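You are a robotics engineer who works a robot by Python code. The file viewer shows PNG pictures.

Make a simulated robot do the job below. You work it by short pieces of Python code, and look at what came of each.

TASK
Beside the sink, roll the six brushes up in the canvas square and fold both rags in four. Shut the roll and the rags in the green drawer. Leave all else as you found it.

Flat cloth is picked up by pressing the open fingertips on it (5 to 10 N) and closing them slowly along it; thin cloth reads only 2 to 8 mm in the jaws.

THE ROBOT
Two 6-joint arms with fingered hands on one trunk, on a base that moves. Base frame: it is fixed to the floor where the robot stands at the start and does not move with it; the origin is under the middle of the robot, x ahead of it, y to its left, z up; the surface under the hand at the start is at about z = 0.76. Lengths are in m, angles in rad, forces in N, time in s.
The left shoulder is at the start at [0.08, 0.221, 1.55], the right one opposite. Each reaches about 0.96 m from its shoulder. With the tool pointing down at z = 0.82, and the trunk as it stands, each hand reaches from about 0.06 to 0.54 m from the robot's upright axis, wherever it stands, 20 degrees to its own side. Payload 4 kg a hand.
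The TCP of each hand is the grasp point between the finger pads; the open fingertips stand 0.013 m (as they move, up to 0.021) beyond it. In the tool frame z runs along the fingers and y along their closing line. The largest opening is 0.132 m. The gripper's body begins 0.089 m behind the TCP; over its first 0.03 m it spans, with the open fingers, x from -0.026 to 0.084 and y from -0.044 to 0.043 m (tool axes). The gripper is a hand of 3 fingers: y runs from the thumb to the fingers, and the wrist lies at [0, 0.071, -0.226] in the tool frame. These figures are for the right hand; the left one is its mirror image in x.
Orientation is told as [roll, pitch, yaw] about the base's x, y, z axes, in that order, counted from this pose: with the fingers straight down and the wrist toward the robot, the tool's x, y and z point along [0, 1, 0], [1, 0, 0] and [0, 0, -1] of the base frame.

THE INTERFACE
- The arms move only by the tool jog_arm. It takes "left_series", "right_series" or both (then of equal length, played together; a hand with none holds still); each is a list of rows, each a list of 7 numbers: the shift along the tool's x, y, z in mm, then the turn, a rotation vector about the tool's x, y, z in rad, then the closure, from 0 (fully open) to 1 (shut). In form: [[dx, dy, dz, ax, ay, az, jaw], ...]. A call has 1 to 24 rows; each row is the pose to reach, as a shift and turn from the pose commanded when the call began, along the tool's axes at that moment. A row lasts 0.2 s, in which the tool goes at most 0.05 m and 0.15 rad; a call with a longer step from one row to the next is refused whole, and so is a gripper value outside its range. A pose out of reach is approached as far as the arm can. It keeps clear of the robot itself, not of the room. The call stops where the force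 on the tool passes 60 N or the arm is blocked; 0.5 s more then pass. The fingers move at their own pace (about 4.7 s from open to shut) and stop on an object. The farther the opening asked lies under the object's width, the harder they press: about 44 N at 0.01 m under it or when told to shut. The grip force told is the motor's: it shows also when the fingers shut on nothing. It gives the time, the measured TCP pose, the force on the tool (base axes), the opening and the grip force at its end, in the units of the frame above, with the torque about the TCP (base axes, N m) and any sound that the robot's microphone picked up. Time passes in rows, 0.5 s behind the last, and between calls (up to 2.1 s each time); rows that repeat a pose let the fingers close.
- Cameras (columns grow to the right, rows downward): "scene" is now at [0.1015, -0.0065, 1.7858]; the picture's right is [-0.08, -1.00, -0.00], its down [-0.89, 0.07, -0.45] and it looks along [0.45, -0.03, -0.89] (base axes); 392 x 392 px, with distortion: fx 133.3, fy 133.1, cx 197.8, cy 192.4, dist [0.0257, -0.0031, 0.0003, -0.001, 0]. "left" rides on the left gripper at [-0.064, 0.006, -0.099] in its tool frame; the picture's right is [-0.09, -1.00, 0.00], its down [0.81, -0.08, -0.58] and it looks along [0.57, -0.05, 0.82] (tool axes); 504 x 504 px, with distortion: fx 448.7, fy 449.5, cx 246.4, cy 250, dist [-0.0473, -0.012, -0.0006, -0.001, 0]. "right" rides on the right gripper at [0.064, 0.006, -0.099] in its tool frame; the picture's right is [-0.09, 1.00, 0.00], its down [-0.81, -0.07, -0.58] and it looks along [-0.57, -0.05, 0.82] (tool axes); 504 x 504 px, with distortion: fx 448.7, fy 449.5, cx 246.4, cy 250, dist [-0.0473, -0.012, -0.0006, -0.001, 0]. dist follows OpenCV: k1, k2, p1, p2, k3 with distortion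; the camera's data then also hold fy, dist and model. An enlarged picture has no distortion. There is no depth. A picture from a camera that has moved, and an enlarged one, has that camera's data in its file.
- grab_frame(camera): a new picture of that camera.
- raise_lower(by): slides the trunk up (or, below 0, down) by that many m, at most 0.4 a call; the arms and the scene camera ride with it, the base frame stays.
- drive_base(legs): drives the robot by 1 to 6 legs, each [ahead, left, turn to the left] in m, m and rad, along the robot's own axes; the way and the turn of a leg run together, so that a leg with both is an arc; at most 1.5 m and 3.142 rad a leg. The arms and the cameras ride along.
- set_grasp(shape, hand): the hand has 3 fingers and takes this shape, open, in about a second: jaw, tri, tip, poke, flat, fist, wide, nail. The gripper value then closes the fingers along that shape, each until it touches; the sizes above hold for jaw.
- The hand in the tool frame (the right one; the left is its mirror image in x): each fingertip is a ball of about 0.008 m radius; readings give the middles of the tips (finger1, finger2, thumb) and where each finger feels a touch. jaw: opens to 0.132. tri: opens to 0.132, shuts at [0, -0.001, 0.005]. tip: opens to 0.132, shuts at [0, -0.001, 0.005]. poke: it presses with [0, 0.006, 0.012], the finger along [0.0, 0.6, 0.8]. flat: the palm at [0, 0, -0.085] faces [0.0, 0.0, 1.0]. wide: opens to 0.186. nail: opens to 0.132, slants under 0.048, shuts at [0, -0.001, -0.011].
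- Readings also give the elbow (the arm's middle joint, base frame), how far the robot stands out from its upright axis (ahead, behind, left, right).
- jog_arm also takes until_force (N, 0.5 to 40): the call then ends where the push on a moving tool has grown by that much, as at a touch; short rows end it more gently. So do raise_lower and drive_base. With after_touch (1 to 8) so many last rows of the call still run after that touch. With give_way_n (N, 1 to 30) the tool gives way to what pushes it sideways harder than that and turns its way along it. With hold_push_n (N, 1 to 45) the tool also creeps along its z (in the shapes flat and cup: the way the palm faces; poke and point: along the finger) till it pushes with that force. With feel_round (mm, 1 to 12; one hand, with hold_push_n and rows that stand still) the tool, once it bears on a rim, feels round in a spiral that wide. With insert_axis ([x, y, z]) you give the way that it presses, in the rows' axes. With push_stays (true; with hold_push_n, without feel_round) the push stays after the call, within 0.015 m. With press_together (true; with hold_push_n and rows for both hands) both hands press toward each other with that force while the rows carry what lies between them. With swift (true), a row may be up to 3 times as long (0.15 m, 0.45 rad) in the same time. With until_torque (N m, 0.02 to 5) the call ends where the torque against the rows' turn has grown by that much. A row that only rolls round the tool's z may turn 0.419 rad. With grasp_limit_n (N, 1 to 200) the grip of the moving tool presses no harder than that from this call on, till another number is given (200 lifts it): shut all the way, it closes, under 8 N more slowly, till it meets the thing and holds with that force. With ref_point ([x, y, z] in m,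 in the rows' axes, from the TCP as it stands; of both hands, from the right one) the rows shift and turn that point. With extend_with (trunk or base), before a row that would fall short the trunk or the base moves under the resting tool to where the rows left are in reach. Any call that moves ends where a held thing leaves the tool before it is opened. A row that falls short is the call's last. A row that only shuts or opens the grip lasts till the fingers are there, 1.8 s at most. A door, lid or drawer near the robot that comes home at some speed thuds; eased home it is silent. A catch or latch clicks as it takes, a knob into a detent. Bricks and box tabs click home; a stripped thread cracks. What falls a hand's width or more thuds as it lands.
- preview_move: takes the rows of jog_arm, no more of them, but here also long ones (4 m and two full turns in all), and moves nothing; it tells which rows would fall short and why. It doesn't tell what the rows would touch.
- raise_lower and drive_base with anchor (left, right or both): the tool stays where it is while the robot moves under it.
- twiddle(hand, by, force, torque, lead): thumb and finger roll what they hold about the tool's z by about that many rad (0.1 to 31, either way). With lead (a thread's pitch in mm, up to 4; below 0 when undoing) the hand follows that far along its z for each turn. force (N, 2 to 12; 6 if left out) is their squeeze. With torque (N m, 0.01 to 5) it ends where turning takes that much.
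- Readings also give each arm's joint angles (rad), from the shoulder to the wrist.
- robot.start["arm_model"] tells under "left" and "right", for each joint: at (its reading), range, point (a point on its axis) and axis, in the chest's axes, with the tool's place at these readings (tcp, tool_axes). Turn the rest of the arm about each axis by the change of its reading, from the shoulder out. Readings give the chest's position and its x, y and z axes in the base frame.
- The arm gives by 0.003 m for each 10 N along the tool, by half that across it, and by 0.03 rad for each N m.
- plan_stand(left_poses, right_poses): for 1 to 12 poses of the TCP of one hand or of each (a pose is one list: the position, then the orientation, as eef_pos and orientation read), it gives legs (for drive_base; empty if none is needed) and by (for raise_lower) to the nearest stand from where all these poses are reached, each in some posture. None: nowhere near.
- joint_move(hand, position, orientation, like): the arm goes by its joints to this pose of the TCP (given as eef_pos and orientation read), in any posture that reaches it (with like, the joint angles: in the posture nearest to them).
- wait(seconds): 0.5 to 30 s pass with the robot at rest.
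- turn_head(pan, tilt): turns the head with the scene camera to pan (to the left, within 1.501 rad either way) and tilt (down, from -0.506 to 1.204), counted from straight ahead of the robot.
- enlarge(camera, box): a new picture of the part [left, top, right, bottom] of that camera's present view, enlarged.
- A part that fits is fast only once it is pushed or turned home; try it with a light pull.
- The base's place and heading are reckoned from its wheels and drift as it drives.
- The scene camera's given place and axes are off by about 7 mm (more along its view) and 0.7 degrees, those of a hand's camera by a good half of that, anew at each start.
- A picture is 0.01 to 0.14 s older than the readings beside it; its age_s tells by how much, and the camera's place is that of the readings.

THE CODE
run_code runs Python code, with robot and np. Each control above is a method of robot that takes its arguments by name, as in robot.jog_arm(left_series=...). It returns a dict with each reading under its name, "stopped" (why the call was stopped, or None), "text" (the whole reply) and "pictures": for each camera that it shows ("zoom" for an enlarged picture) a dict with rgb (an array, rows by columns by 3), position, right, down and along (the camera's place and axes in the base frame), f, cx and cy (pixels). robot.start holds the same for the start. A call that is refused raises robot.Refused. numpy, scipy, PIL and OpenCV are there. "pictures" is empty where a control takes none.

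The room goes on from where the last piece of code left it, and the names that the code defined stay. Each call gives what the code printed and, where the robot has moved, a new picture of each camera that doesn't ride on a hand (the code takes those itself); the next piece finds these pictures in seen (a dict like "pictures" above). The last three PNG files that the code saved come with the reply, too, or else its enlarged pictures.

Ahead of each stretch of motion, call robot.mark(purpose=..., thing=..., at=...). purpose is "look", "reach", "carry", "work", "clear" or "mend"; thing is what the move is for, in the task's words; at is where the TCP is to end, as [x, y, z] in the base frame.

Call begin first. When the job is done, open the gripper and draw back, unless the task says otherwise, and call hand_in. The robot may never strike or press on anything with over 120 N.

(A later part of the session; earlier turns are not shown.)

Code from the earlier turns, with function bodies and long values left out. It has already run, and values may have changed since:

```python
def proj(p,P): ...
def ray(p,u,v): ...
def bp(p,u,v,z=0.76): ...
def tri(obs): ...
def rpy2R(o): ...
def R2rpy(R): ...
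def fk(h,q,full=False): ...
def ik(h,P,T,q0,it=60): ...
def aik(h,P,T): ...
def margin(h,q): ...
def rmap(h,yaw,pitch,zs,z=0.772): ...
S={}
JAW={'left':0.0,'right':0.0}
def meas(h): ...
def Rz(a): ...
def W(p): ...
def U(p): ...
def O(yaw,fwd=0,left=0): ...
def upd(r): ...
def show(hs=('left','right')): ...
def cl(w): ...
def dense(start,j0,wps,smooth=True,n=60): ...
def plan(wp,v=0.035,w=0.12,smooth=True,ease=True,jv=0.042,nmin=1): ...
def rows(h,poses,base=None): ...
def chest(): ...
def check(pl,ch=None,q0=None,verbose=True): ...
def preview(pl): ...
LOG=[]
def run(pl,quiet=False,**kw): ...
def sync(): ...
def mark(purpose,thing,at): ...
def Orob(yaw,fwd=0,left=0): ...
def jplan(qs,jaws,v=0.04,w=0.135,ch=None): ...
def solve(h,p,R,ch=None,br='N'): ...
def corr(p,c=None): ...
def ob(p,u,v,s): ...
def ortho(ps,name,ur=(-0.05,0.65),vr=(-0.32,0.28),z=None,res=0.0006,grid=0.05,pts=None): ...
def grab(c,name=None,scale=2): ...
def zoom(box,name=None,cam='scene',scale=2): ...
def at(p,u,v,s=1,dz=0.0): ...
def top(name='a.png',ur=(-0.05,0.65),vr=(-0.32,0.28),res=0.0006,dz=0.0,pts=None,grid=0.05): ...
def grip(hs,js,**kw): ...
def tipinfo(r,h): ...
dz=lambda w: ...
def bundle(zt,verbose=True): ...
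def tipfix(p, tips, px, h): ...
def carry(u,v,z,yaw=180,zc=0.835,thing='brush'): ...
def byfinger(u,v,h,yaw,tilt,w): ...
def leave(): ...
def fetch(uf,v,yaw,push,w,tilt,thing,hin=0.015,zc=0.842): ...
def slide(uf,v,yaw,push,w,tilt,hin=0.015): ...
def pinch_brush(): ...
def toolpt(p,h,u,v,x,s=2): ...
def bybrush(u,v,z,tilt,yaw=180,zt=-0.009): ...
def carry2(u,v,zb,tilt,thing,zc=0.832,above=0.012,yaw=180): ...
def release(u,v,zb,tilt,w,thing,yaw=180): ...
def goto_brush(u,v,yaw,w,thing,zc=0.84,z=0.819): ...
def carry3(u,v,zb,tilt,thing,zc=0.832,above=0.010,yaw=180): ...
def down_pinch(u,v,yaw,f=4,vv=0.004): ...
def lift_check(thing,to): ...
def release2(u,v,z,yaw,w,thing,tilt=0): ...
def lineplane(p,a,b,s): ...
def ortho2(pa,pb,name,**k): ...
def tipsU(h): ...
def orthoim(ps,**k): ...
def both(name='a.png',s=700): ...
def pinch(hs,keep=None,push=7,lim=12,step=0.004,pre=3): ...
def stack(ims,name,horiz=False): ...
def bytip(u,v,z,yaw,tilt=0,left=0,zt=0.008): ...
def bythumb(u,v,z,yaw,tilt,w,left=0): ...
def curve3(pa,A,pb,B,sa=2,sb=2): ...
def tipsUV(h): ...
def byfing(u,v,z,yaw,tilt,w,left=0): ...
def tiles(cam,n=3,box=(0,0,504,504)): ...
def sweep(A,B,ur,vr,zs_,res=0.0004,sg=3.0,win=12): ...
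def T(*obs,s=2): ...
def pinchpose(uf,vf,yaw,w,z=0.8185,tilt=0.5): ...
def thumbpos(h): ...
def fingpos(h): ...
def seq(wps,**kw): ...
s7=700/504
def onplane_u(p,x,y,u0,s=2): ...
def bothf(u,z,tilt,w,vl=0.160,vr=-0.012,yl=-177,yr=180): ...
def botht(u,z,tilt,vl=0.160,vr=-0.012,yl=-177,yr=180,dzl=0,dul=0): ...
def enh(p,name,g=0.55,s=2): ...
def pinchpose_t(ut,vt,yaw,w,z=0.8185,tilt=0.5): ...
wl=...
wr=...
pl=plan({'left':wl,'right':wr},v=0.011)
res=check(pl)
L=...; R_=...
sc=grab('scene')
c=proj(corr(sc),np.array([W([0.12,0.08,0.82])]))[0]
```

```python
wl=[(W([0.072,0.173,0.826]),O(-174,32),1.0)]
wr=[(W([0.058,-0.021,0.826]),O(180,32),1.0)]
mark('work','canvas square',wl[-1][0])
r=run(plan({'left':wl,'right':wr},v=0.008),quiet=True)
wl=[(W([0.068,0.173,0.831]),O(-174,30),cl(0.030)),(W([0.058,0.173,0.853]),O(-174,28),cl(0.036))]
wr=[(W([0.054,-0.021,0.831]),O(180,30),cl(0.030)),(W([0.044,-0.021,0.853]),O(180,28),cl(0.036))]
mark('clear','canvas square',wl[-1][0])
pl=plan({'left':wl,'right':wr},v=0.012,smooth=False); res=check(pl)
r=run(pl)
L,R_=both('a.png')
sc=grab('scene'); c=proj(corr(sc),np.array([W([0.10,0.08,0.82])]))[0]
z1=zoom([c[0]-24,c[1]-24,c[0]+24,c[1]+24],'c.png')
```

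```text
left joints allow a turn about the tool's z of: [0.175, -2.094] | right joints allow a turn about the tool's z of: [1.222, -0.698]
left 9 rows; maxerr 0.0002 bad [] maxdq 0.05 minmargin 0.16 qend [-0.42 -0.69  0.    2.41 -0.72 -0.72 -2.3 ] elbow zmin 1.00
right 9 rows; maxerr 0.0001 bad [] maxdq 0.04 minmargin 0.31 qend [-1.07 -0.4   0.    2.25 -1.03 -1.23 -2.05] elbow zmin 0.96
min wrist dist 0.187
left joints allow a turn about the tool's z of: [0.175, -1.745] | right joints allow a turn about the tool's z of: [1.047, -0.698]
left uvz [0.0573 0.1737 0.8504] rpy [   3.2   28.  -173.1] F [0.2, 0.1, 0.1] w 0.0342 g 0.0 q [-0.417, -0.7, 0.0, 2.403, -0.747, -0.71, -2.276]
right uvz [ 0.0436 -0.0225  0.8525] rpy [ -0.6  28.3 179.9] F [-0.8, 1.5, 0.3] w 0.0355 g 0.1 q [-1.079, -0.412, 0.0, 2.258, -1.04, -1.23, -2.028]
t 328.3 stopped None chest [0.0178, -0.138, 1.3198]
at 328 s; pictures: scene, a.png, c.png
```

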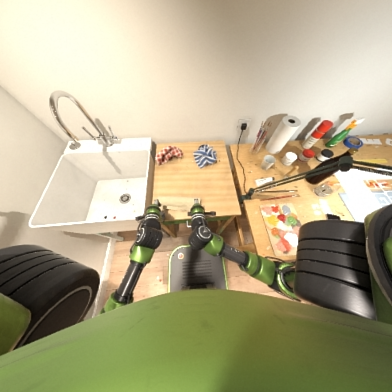

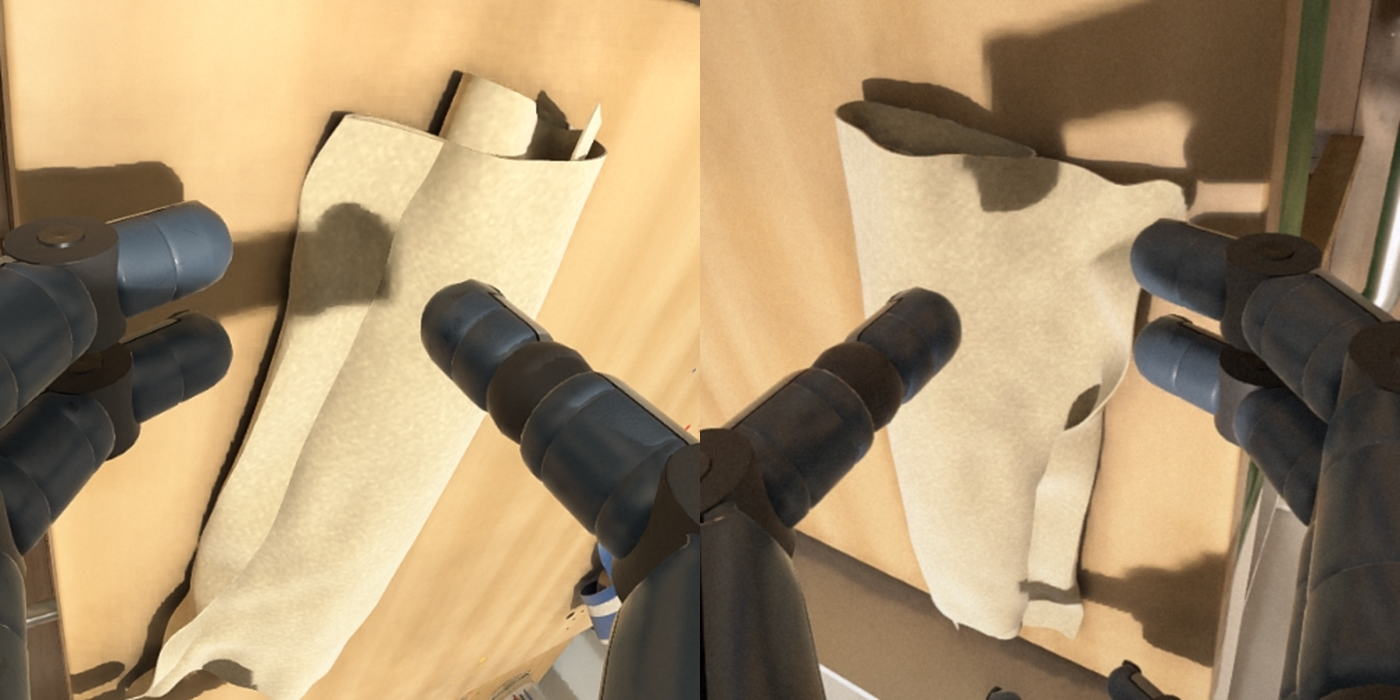

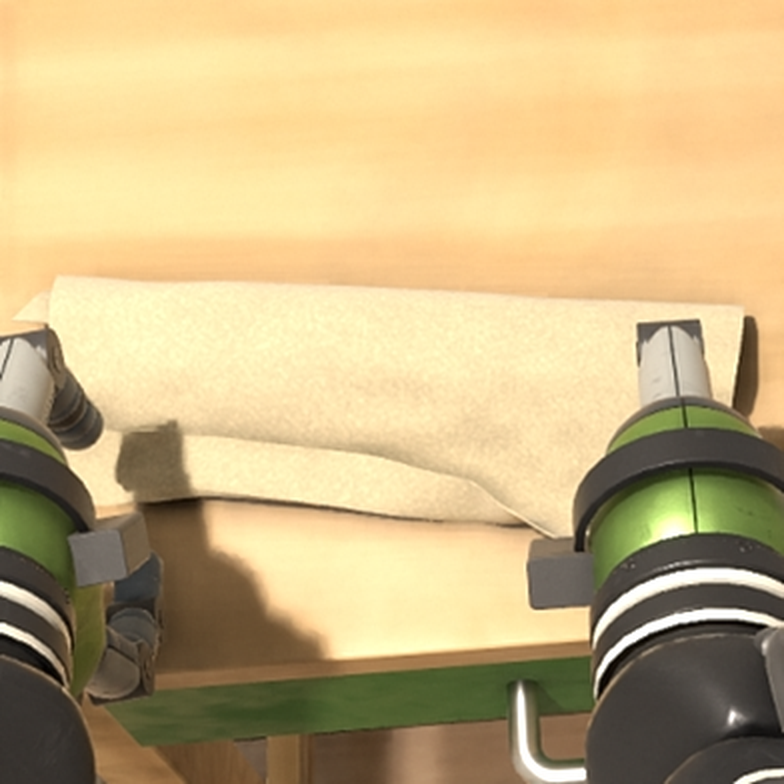

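```python
zl=zoom([70,280,294,504],'a.png',cam='left')
zr=zoom([170,120,390,340],'b.png',cam='right')
zr2=zoom([150,280,340,470],'c.png',cam='right')
```

```text
at 328 s; pictures: a.png, b.png, c.png
```

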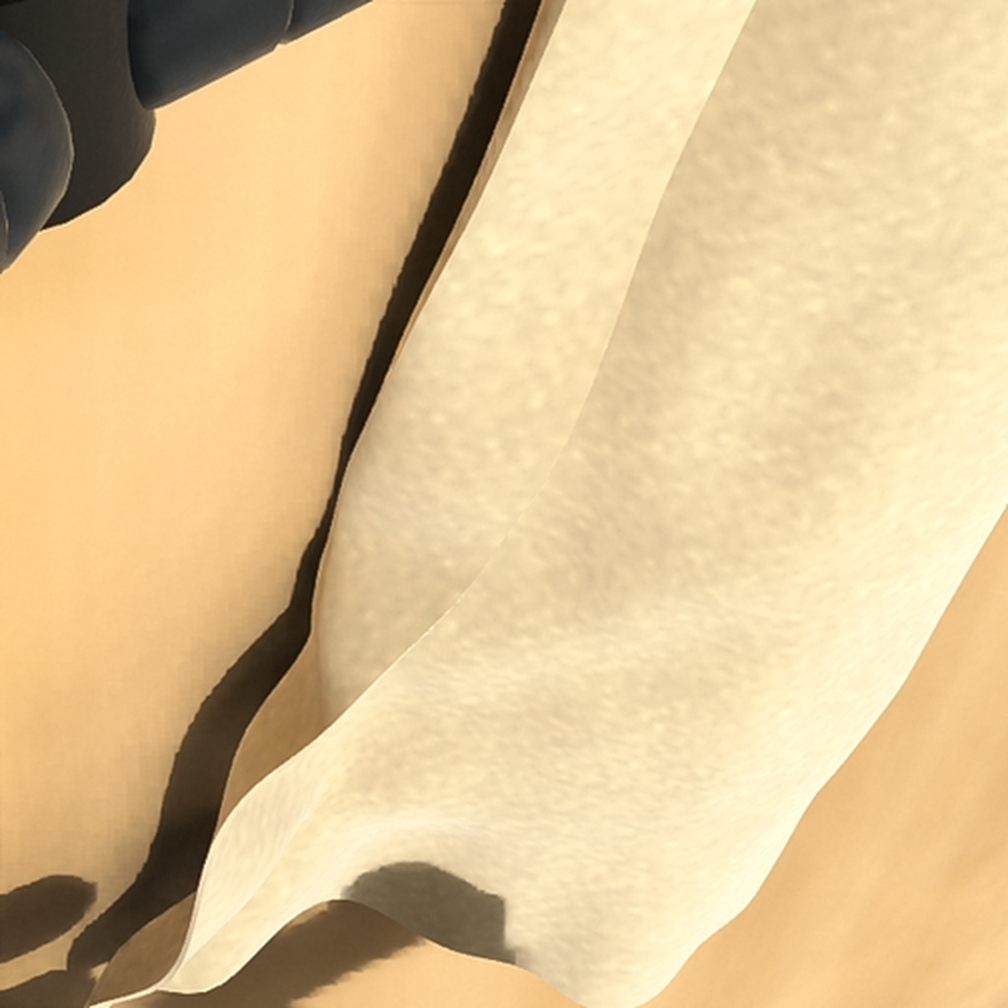

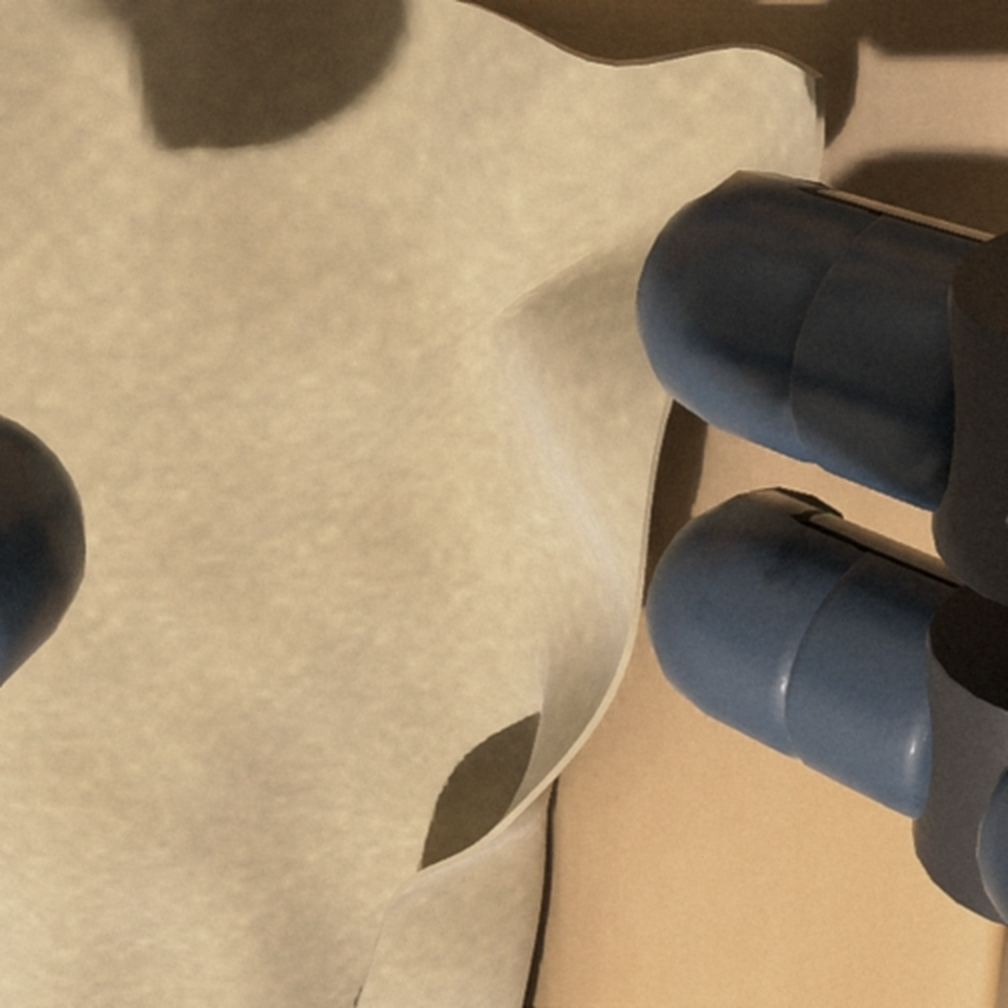

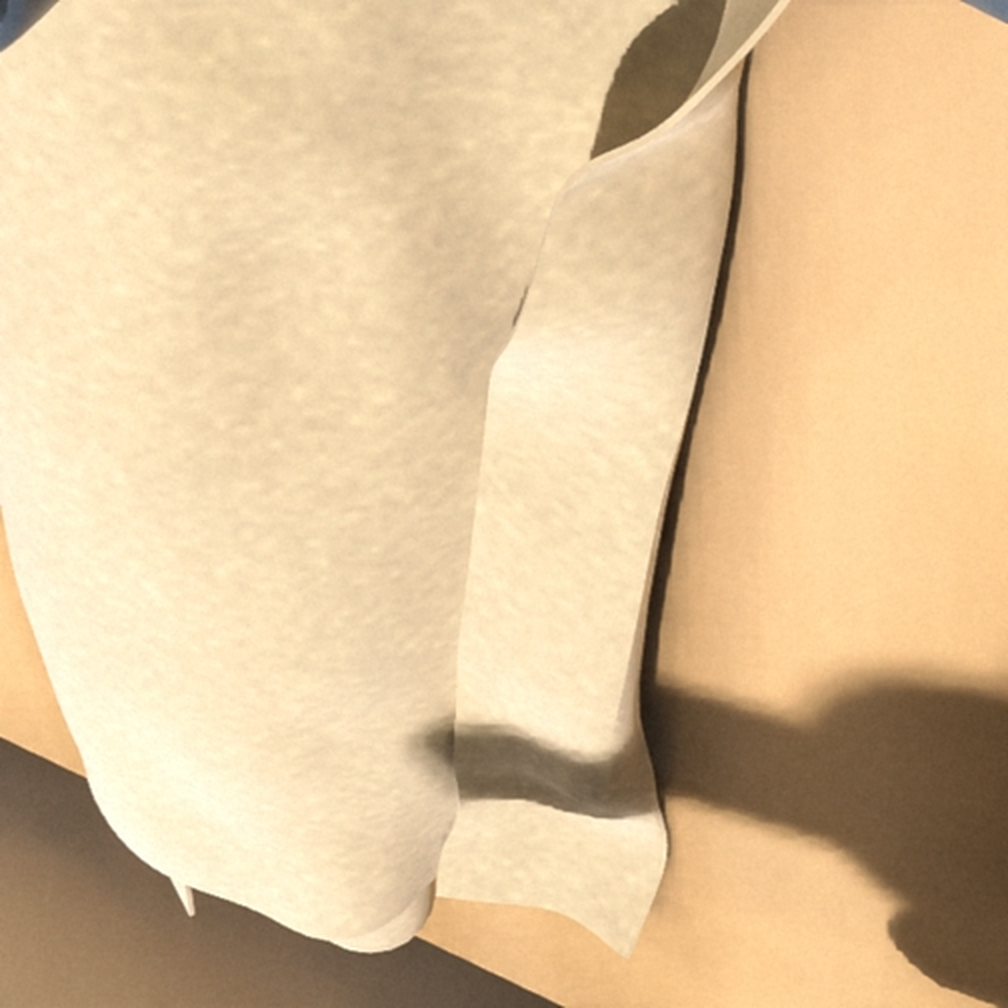

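```python
Bl=[(755,0),(700,120),(665,195),(625,300),(590,400),(550,470),(490,565),(430,630),(350,705),(290,760),(235,810),(210,860),(190,940),(160,990),(95,1005)]
curve3(zr,[(672,400),(645,550),(630,660),(580,745),(500,825),(420,872),(380,915)],zl,Bl)
curve3(zr2,[(560,195),(515,320),(490,375),(475,550),(460,680)],zl,Bl)
zz=np.arange(0.800,0.845,0.001); ur=(0.03,0.17); vr=(0.0,0.14)
sw=sweep(L,R_,ur,vr,zz,res=0.0005,win=7)
best=zz[sw.argmax(0)]; conf=sw.max(0)
print(best.shape)
for v in (0.02,0.05,0.08,0.11):
    j=int((vr[1]-v)/0.0005)
    print(v,[(round(u,3),round(best[int((ur[1]-u)/0.0005),j],3),round(conf[int((ur[1]-u)/0.0005),j],1)) for u in np.arange(0.05,0.16,0.01)])
```

```text
(672, 400) [([0.0351, -0.0145, 0.8188], [150.0, 992.0], np.float64(0.2))]
(645, 550) [([0.0358, -0.0034, 0.8231], [167.0, 979.0], np.float64(0.3))]
(630, 660) [([0.0362, 0.0057, 0.8255], [179.0, 958.0], np.float64(0.1))]
(580, 745) [([0.0436, 0.0215, 0.8195], [239.0, 806.0], np.float64(0.2))]
(500, 825) [([0.0515, 0.0327, 0.8205], [321.0, 732.0], np.float64(0.1))]
(420, 872) [([0.0609, 0.0425, 0.82], [412.0, 647.0], np.float64(0.3))]
(380, 915) [([0.0659, 0.0501, 0.8203], [465.0, 592.0], np.float64(0.2))]
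(560, 195) [([0.0643, 0.0477, 0.8203], [448.0, 611.0], np.float64(0.1))]
(515, 320) [([0.0695, 0.0636, 0.8222], [519.0, 518.0], np.float64(0.2))]
(490, 375) [([0.0737, 0.0736, 0.8215], [568.0, 439.0], np.float64(0.2))]
(475, 550) [([0.0813, 0.1074, 0.8184], [680.0, 163.0], np.float64(0.1))]
(460, 680) []
(280, 280)
0.02 [(np.float64(0.05), np.float64(0.825), np.float32(0.4)), (np.float64(0.06), np.float64(0.815), np.float32(0.2)), (np.float64(0.07), np.float64(0.829), np.float32(0.2)), (np.float64(0.08), np.float64(0.833), np.float32(0.2)), (np.float64(0.09), np.float64(0.839), np.float32(0.2)), (np.float64(0.1), np.float64(0.825), np.float32(0.2)), (np.float64(0.11), np.float64(0.842), np.float32(0.4)), (np.float64(0.12), np.float64(0.821), np.float32(0.2)), (np.float64(0.13), np.float64(0.831), np.float32(0.2)), (np.float64(0.14), np.float64(0.819), np.float32(0.3)), (np.float64(0.15), np.float64(0.823), np.float32(0.2))]
0.05 [(np.float64(0.05), np.float64(0.811), np.float32(0.8)), (np.float64(0.06), np.float64(0.808), np.float32(0.4)), (np.float64(0.07), np.float64(0.82), np.float32(0.2)), (np.float64(0.08), np.float64(0.844), np.float32(0.2)), (np.float64(0.09), np.float64(0.802), np.float32(0.3)), (np.float64(0.1), np.float64(0.824), np.float32(0.3)), (np.float64(0.11), np.float64(0.833), np.float32(0.2)), (np.float64(0.12), np.float64(0.835), np.float32(0.4)), (np.float64(0.13), np.float64(0.833), np.float32(0.3)), (np.float64(0.14), np.float64(0.844), np.float32(0.3)), (np.float64(0.15), np.float64(0.811), np.float32(0.2))]
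0.08 [(np.float64(0.05), np.float64(0.809), np.float32(0.6)), (np.float64(0.06), np.float64(0.81), np.float32(0.8)), (np.float64(0.07), np.float64(0.821), np.float32(0.4)), (np.float64(0.08), np.float64(0.819), np.float32(0.5)), (np.float64(0.09), np.float64(0.805), np.float32(0.2)), (np.float64(0.1), np.float64(0.808), np.float32(0.2)), (np.float64(0.11), np.float64(0.832), np.float32(0.2)), (np.float64(0.12), np.float64(0.838), np.float32(0.4)), (np.float64(0.13), np.float64(0.835), np.float32(0.8)), (np.float64(0.14), np.float64(0.833), np.float32(0.3)), (np.float64(0.15), np.float64(0.807), np.float32(0.2))]
0.11 [(np.float64(0.05), np.float64(0.814), np.float32(0.5)), (np.float64(0.06), np.float64(0.809), np.float32(0.8)), (np.float64(0.07), np.float64(0.812), np.float32(0.5)), (np.float64(0.08), np.float64(0.816), np.float32(0.7)), (np.float64(0.09), np.float64(0.815), np.float32(0.4)), (np.float64(0.1), np.float64(0.8), np.float32(0.3)), (np.float64(0.11), np.float64(0.832), np.float32(0.2)), (np.float64(0.12), np.float64(0.816), np.float32(0.2)), (np.float64(0.13), np.float64(0.835), np.float32(0.8)), (np.float64(0.14), np.float64(0.834), np.float32(0.4)), (np.float64(0.15), np.float64(0.84), np.float32(0.2))]
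at 328 s; pictures: none, as the robot has not moved
```

```python
sync()
yw=175.5
wr=[byfing(0.060,-0.005,0.852,177,10,0.060),byfing(0.068,0.008,0.836,yw,-2,0.083),byfing(0.069,0.022,0.817,yw,-2,0.083),byfing(0.072,0.068,0.815,yw,-2,0.083)]
pLc=W([0.105,0.245,0.925])
wl=[(W([0.062,0.185,0.885]),O(-172,24),cl(0.036)),(W([0.085,0.225,0.915]),O(-168,18),cl(0.036)),(W([0.098,0.24,0.923]),O(-166,16),cl(0.036)),(pLc,O(-165,15),cl(0.036))]
pl=plan({'left':wl,'right':wr},v=0.018); res=check(pl)
for p,R,j in pl['right']:
    w=0.132*(1-j); print(np.round(U(p+R@np.array([0,w/2+0.008,0.005])),3),np.round(U(p+R@np.array([0,-w/2-0.0088,0.004])),3))
```

```text
left 14 rows; maxerr 0.0001 bad [] maxdq 0.08 minmargin 0.01 qend [ 0.03 -0.32  0.    2.53 -0.15 -1.27 -2.91] elbow zmin 0.95
right 14 rows; maxerr 0.0001 bad [] maxdq 0.12 minmargin 0.31 qend [-0.78  0.12  0.    1.84 -0.48 -1.49 -2.36] elbow zmin 0.94
min wrist dist 0.185
[ 0.029 -0.02   0.839] [ 0.078 -0.021  0.864]
[ 0.039 -0.016  0.844] [ 0.095 -0.017  0.868]
[ 0.048 -0.012  0.847] [ 0.111 -0.014  0.869]
[ 0.055 -0.009  0.85 ] [ 0.124 -0.012  0.868]
[ 0.06  -0.005  0.852] [ 0.135 -0.009  0.866]
[ 0.064 -0.002  0.852] [ 0.144 -0.007  0.863]
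[ 0.067 -0.     0.849] [ 0.153 -0.006  0.857]
[0.069 0.002 0.844] [ 0.161 -0.004  0.848]
[0.069 0.006 0.838] [ 0.166 -0.001  0.838]
[0.068 0.013 0.827] [0.168 0.005 0.825]
[0.069 0.025 0.817] [0.169 0.017 0.814]
[0.07  0.042 0.815] [0.17  0.034 0.813]
[0.071 0.059 0.815] [0.171 0.052 0.813]
[0.072 0.068 0.815] [0.171 0.06  0.813]
at 328 s; pictures: none, as the robot has not moved
```

```python
wl=[(W([0.068,0.185,0.88]),O(-172,24),cl(0.036)),(W([0.10,0.22,0.905]),O(-170,16),cl(0.036)),(W([0.118,0.235,0.913]),O(-169,11),cl(0.036)),(W([0.125,0.24,0.915]),O(-168,9),cl(0.036))]
pl=plan({'left':wl,'right':wr},v=0.018); res=check(pl)
mark('reach','roll',wr[-1][0])
r=run(pl)
L,R_=both('a.png')
```

```text
left 14 rows; maxerr 0.0001 bad [] maxdq 0.11 minmargin 0.03 qend [ 0.02 -0.2   0.    2.44 -0.12 -1.4  -2.97] elbow zmin 0.94
right 14 rows; maxerr 0.0001 bad [] maxdq 0.12 minmargin 0.31 qend [-0.78  0.12  0.    1.84 -0.48 -1.49 -2.36] elbow zmin 0.94
min wrist dist 0.179
left joints allow a turn about the tool's z of: [0.0, -1.222] | right joints allow a turn about the tool's z of: [0.873, -0.524]
left uvz [0.126  0.2401 0.9151] rpy [   1.9    8.7 -167.9] F [-1.5, 0.0, -0.4] w 0.0342 g 0.2 q [0.024, -0.204, 0.0, 2.447, -0.12, -1.398, -2.974]
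right uvz [0.1217 0.0651 0.8177] rpy [  0.2  -2.2 175.5] F [0.0, 0.1, -0.4] w 0.0835 g 0.0 q [-0.791, 0.119, 0.0, 1.841, -0.489, -1.503, -2.361]
t 332.0 stopped None chest [0.0191, -0.1372, 1.3198]
at 332 s; pictures: scene, a.png
```

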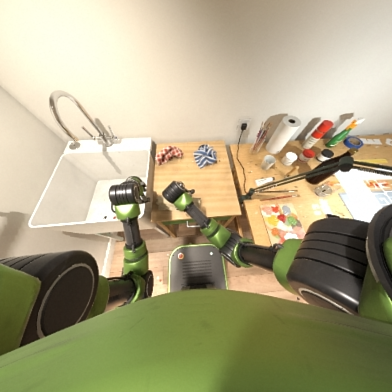

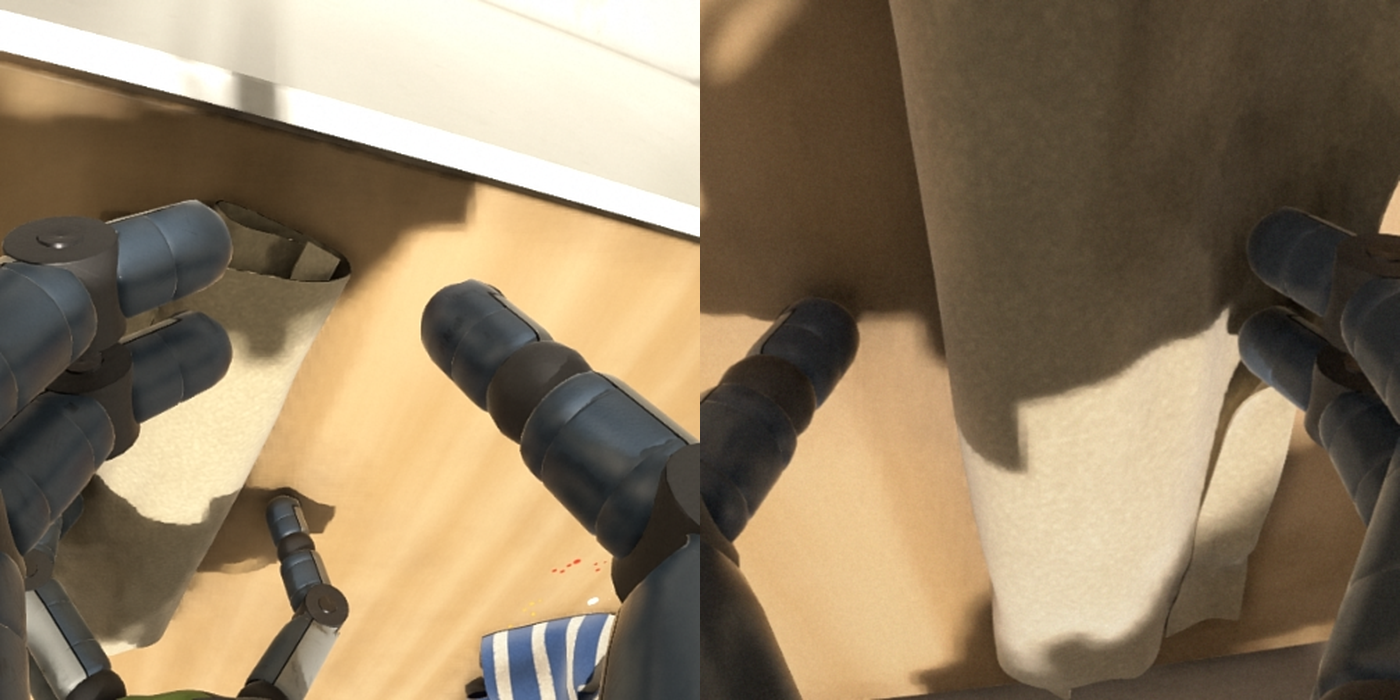

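```python
print([np.round(t,4) for t in tipsU('right')], S['right_fingertips'])
Rg=O(175.5,0.3); pg=W([0.1165,0.066,0.8165])
mark('reach','roll',pg)
pl=plan({'right':[(W([0.120,0.0655,0.8168]),Rg,cl(0.074)),(pg,Rg,cl(0.060)),(pg,Rg,cl(0.020))]},v=0.01,jv=0.035,ease=False)
pl['right']+= [pl['right'][-1]]*2
r=run(pl,grasp_limit_n=8); tipinfo(r,'right')
L,R_=both('a.png')
```

```text
[array([0.072 , 0.0566, 0.8143]), array([0.0731, 0.0801, 0.8143]), array([0.171 , 0.0617, 0.8118])] [[0.0123, 0.0487, 0.0053], [-0.0112, 0.0494, 0.0052], [-0.0005, -0.0496, 0.004]]
right joints allow a turn about the tool's z of: [0.873, -0.524]
right uvz [0.1163 0.0665 0.8165] rpy [  0.3   0.3 175.5] F [1.0, -0.1, -0.2] w 0.0544 g 8.2 q [-0.822, 0.093, 0.0, 1.861, -0.534, -1.482, -2.33]
t 336.1 stopped None chest [0.019, -0.1372, 1.3198]
right tips z-ZT [0.0117, 0.0114, 0.0129] tool [[0.0123, 0.0364, 0.0047], [-0.0122, 0.0365, 0.0049], [0.0003, -0.0338, 0.0038]] touch None meanF [0.26, 0.06, 0.12]
at 337 s; pictures: scene, a.png
```

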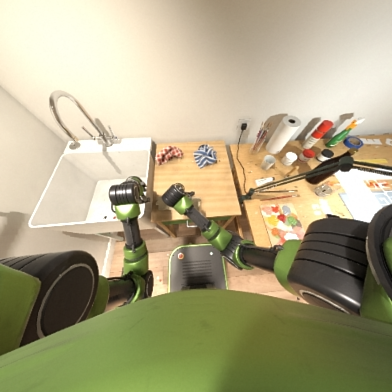

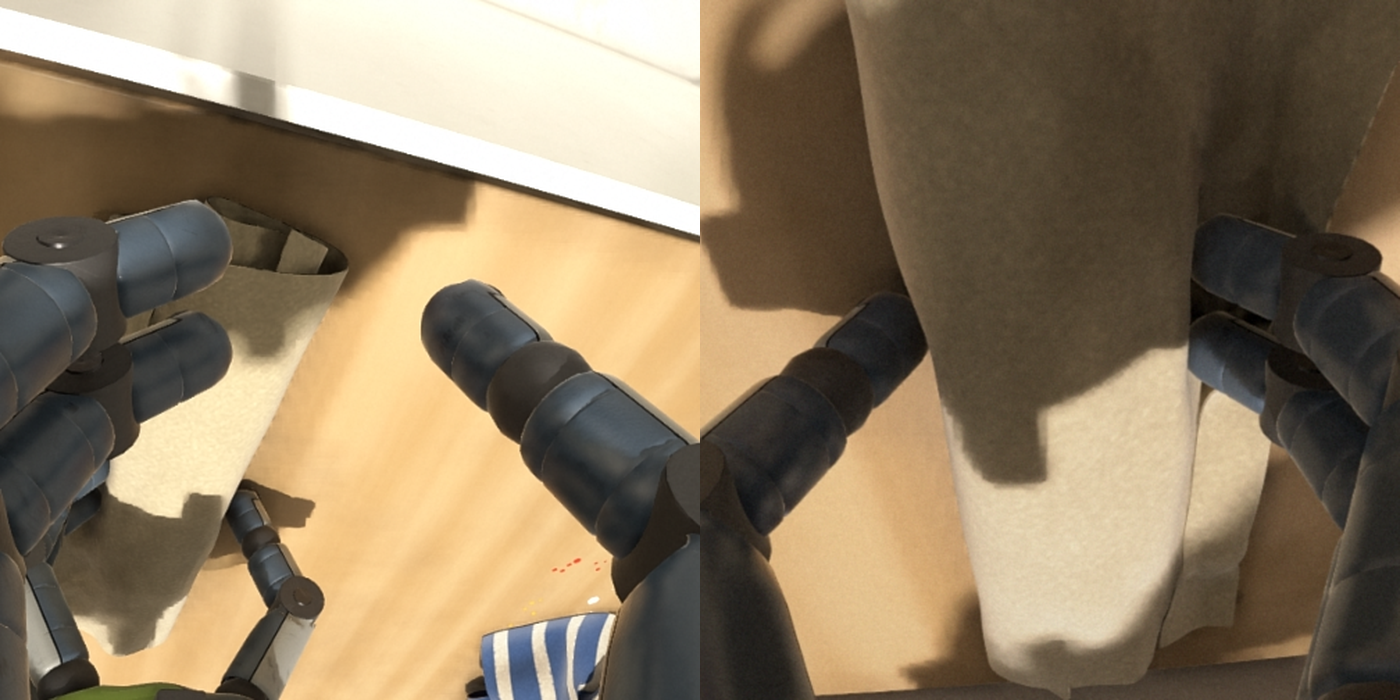

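```python
pu=W([0.125,0.066,0.872]); j=JAW['right']
mark('work','roll',pu)
pl=plan({'right':[(W([0.1165,0.066,0.830]),O(176,1),j),(W([0.12,0.066,0.855]),O(178,12),j),(pu,O(180,28),j)]},v=0.010,w=0.09); check(pl)
r=run(pl); tipinfo(r,'right')
L,R_=both('a.png')
sc=grab('scene'); c=proj(corr(sc),np.array([W([0.10,0.08,0.85])]))[0]
z1=zoom([c[0]-26,c[1]-26,c[0]+26,c[1]+26],'c.png')
```

```text
right 9 rows; maxerr 0.0001 bad [] maxdq 0.08 minmargin 0.51 qend [-0.99 -0.06  0.    2.02 -0.96 -1.23 -2.19] elbow zmin 0.94
!! off right 0.0015 0.03
right joints allow a turn about the tool's z of: [1.222, -0.524] | stopped in row 9 (right hand): the held thing left the tool; the commanded pose is now the measured one
right uvz [0.1249 0.0667 0.8707] rpy [  0.   26.3 180. ] F [-1.0, 1.3, 0.2] w 0.023 g 1.0 q [-0.984, -0.054, 0.0, 2.026, -0.929, -1.251, -2.208]
t 338.8 stopped stopped in row 9 (right hand): the held thing left the tool; the commanded pose is now the measured one chest [0.0188, -0.1375, 1.3198]
right tips z-ZT [0.0576, 0.057, 0.0755] tool [[0.0122, 0.0203, 0.0046], [-0.0126, 0.0207, 0.005], [0.0005, -0.0186, 0.0038]] touch None meanF None
at 339 s; pictures: scene, a.png, c.png
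```

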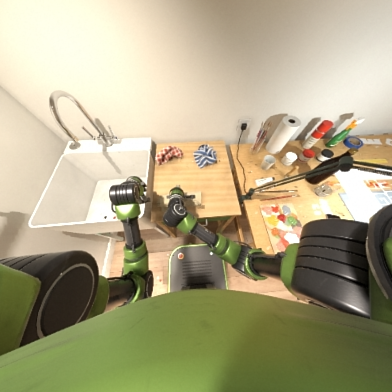

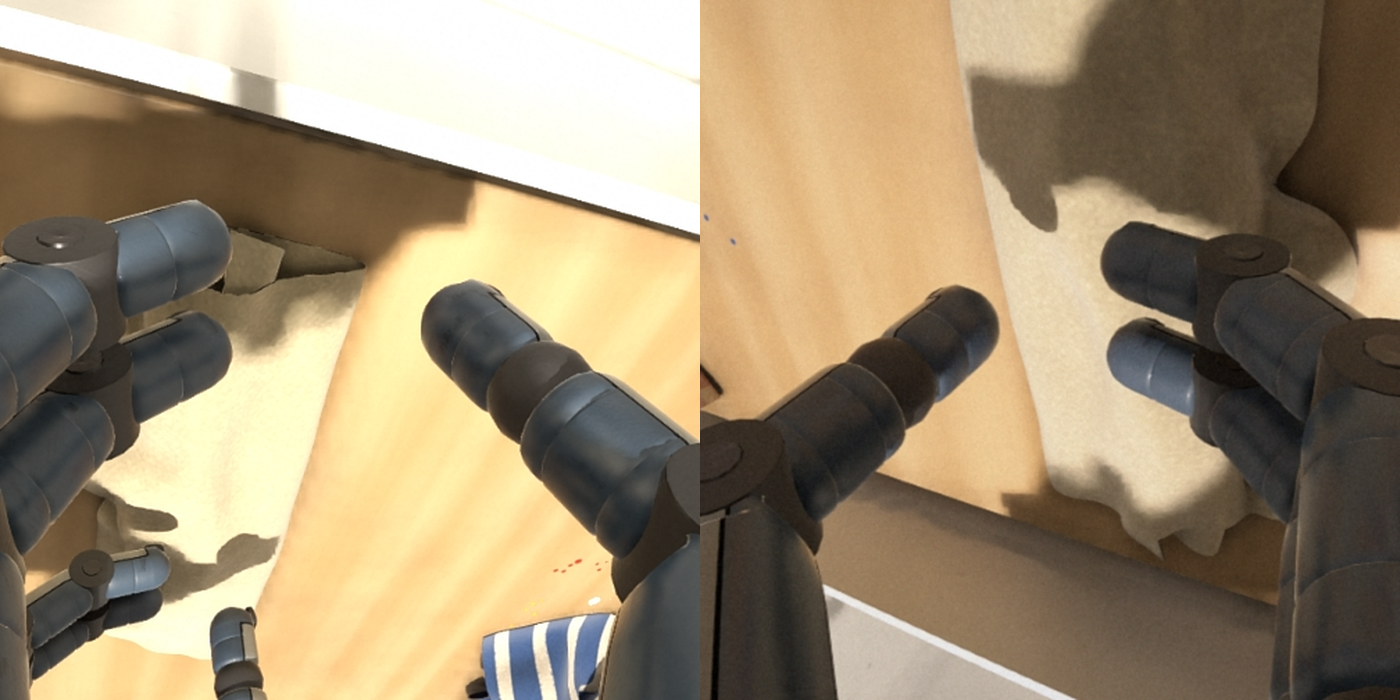

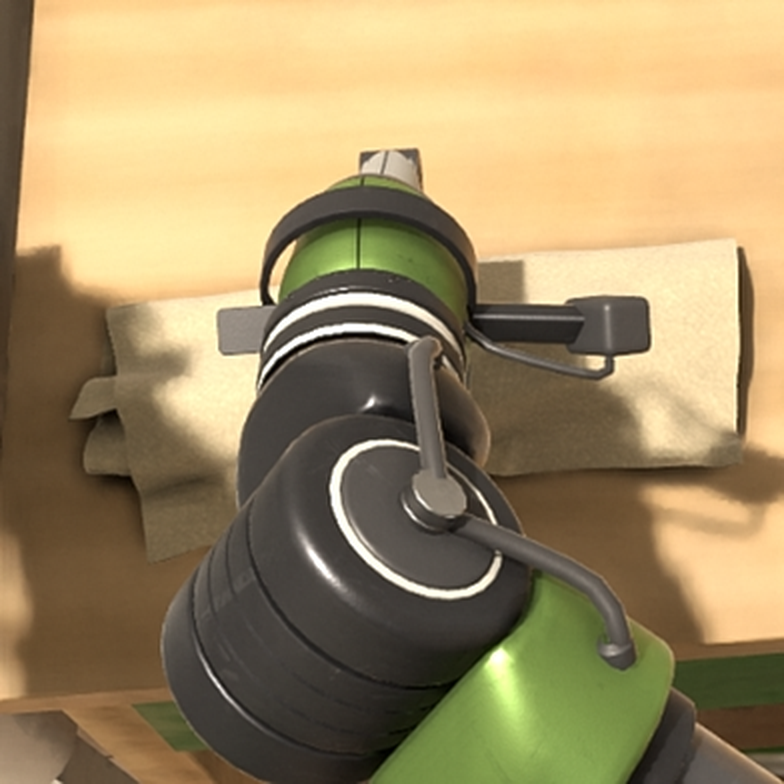

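```python
print(LOG[-1])
zl=zoom([60,130,300,370],'a.png',cam='left')
zl2=zoom([30,300,234,504],'b.png',cam='left')
zr=zoom([230,250,450,470],'c.png',cam='right')
```

```text
time: 338.8
left_eef_pos: [0.4222, 0.1539, 0.9148]
left_orientation: [0.033, 0.152, -2.807]
left_ft_force: [-0.9, 0.0, -0.5]
left_wrist_torque: [0.0, -0.16, 0.0]
left_width: 0.0342
left_gripper_force: 0.1
left_shape: jaw
left_fingertips: [[-0.0119, 0.0262, 0.0052], [0.0116, 0.0258, 0.0054], [0.0002, -0.0269, 0.0037]]
left_joint angles: [0.023, -0.206, 0.0, 2.445, -0.122, -1.396, -2.972]
left_elbow: [0.032, 0.085, 0.945]
right_eef_pos: [0.4427, -0.0174, 0.8707]
right_orientation: [0.0, 0.459, -3.018]
right_ft_force: [-1.0, 1.3, 0.2]
right_wrist_torque: [-0.21, -0.09, -0.15]
right_width: 0.023
right_gripper_force: 1.0
right_shape: jaw
right_fingertips: [[0.0122, 0.0203, 0.0046], [-0.0126, 0.0207, 0.005], [0.0005, -0.0186, 0.0038]]
right_joint angles: [-0.984, -0.054, 0.0, 2.026, -0.929, -1.251, -2.208]
right_elbow: [0.131, -0.332, 0.943]
right joints allow a turn about the tool's z of: [1.222, -0.524]
trunk travel left (down, up): [-0.572, 0.268]
robot x, y, heading: [0.0159, -0.1353, 0.116]
stands out: [0.5, 0.29, 0.33, 0.32]
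chest position: [0.0188, -0.1375, 1.3198]
chest axes: [[0.9929, 0.1189, -0.0012], [-0.1189, 0.9929, -0.0004], [0.0011, 0.0006, 1.0]]
head pan, tilt: [-0.077, 1.096]
stopped in row 9 (right hand): the held thing left the tool; the commanded pose is now the measured one
at 339 s; pictures: a.png, b.png, c.png
```

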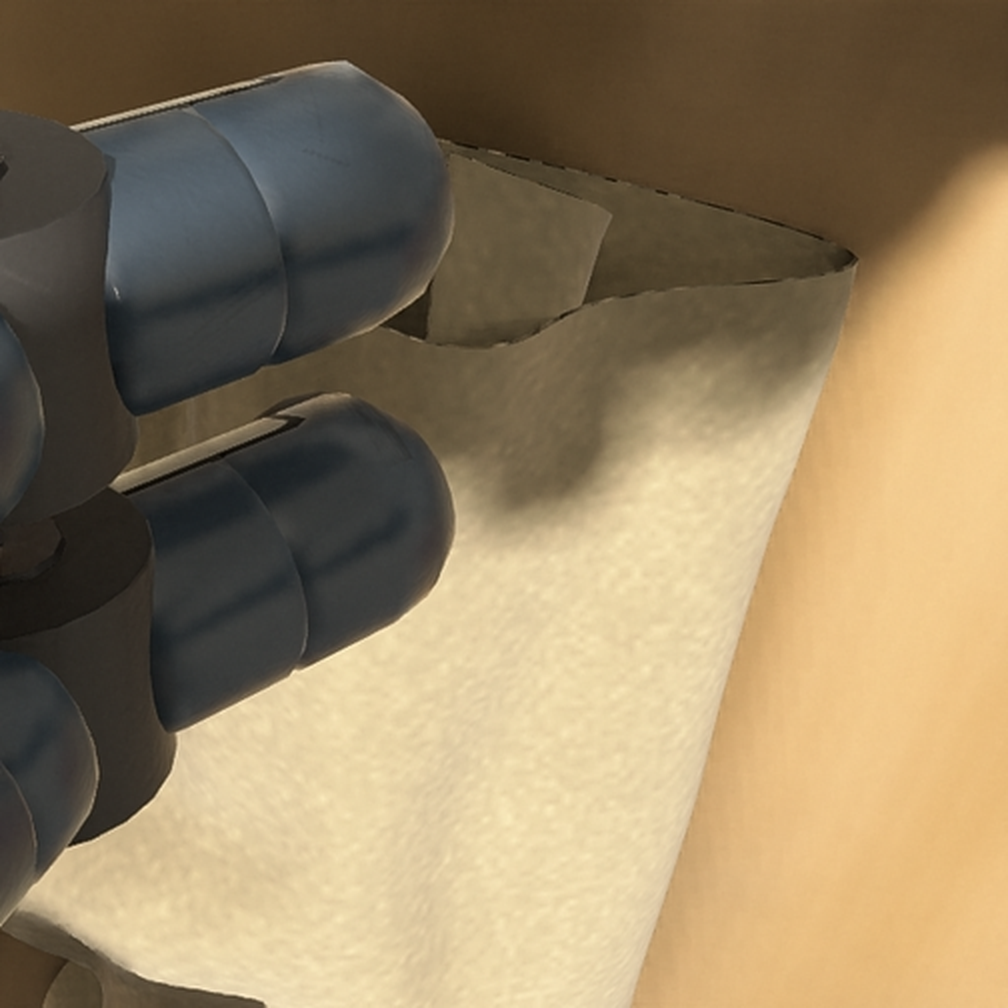

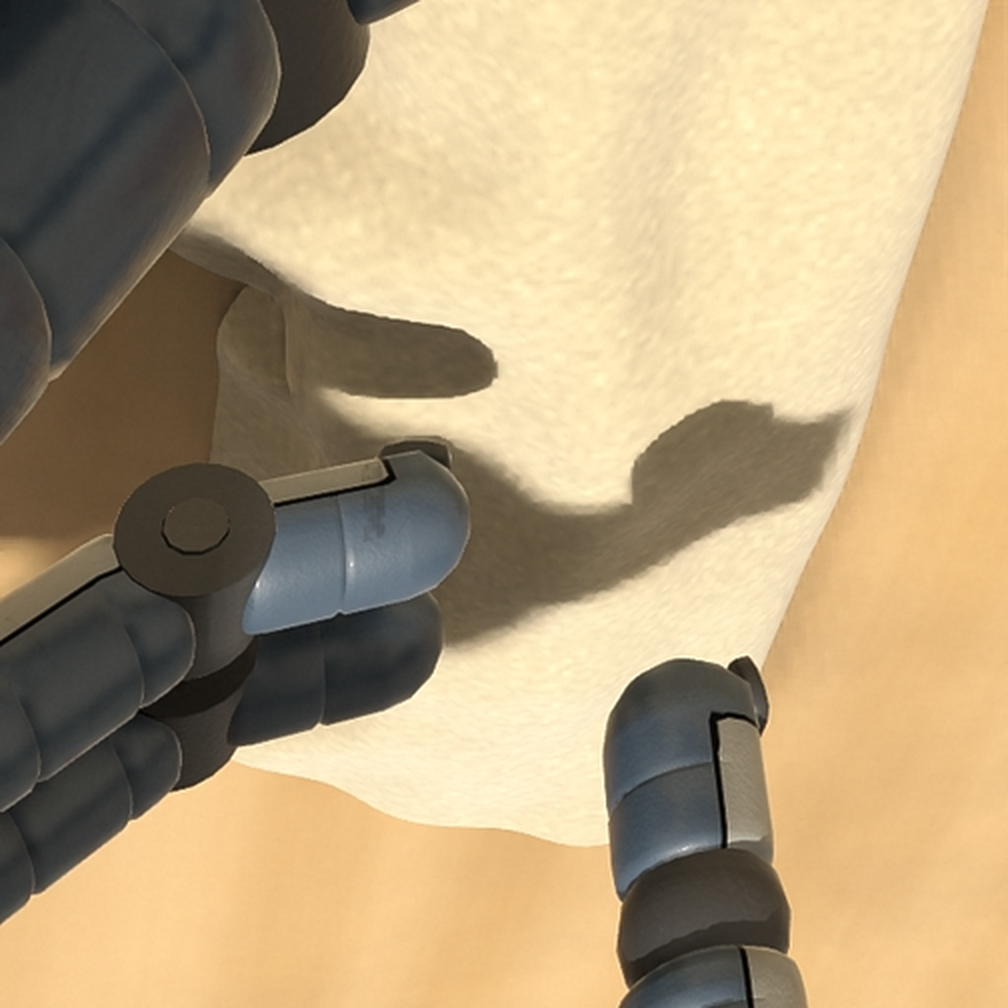

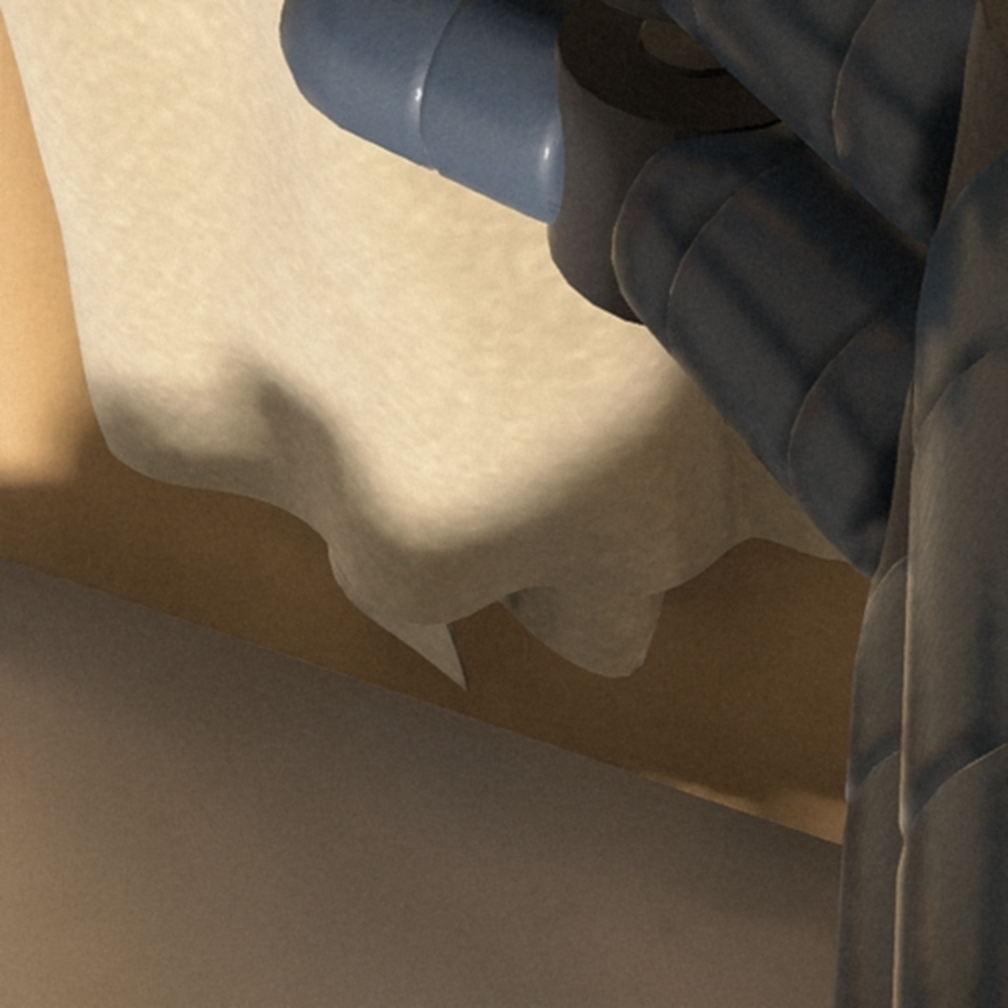

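```python
sync()
p=W([0.11,-0.125,0.885]); mark('mend','roll',p)
pl=plan({'right':[(W([0.12,0.0,0.885]),O(180,18),cl(0.04)),(p,O(180,8),cl(0.06))]},v=0.03); check(pl); r=run(pl)
L,R_=both('a.png'); zs=top('b.png',ur=(0.0,0.25),vr=(-0.12,0.26),res=0.00035)
```

```text
right 9 rows; maxerr 0.0000 bad [] maxdq 0.11 minmargin 0.18 qend [-0.38 -0.23  0.    2.36 -0.28 -1.35 -2.82] elbow zmin 0.94
right joints allow a turn about the tool's z of: [1.222, -0.175]
right uvz [ 0.1098 -0.1256  0.8855] rpy [   0.     8.2 -179.8] F [-0.4, 0.9, 0.1] w 0.0595 g 0.0 q [-0.384, -0.234, 0.0, 2.375, -0.284, -1.346, -2.819]
t 341.1 stopped None chest [0.0188, -0.138, 1.3198]
at 341 s; pictures: scene, a.png, b.png
```

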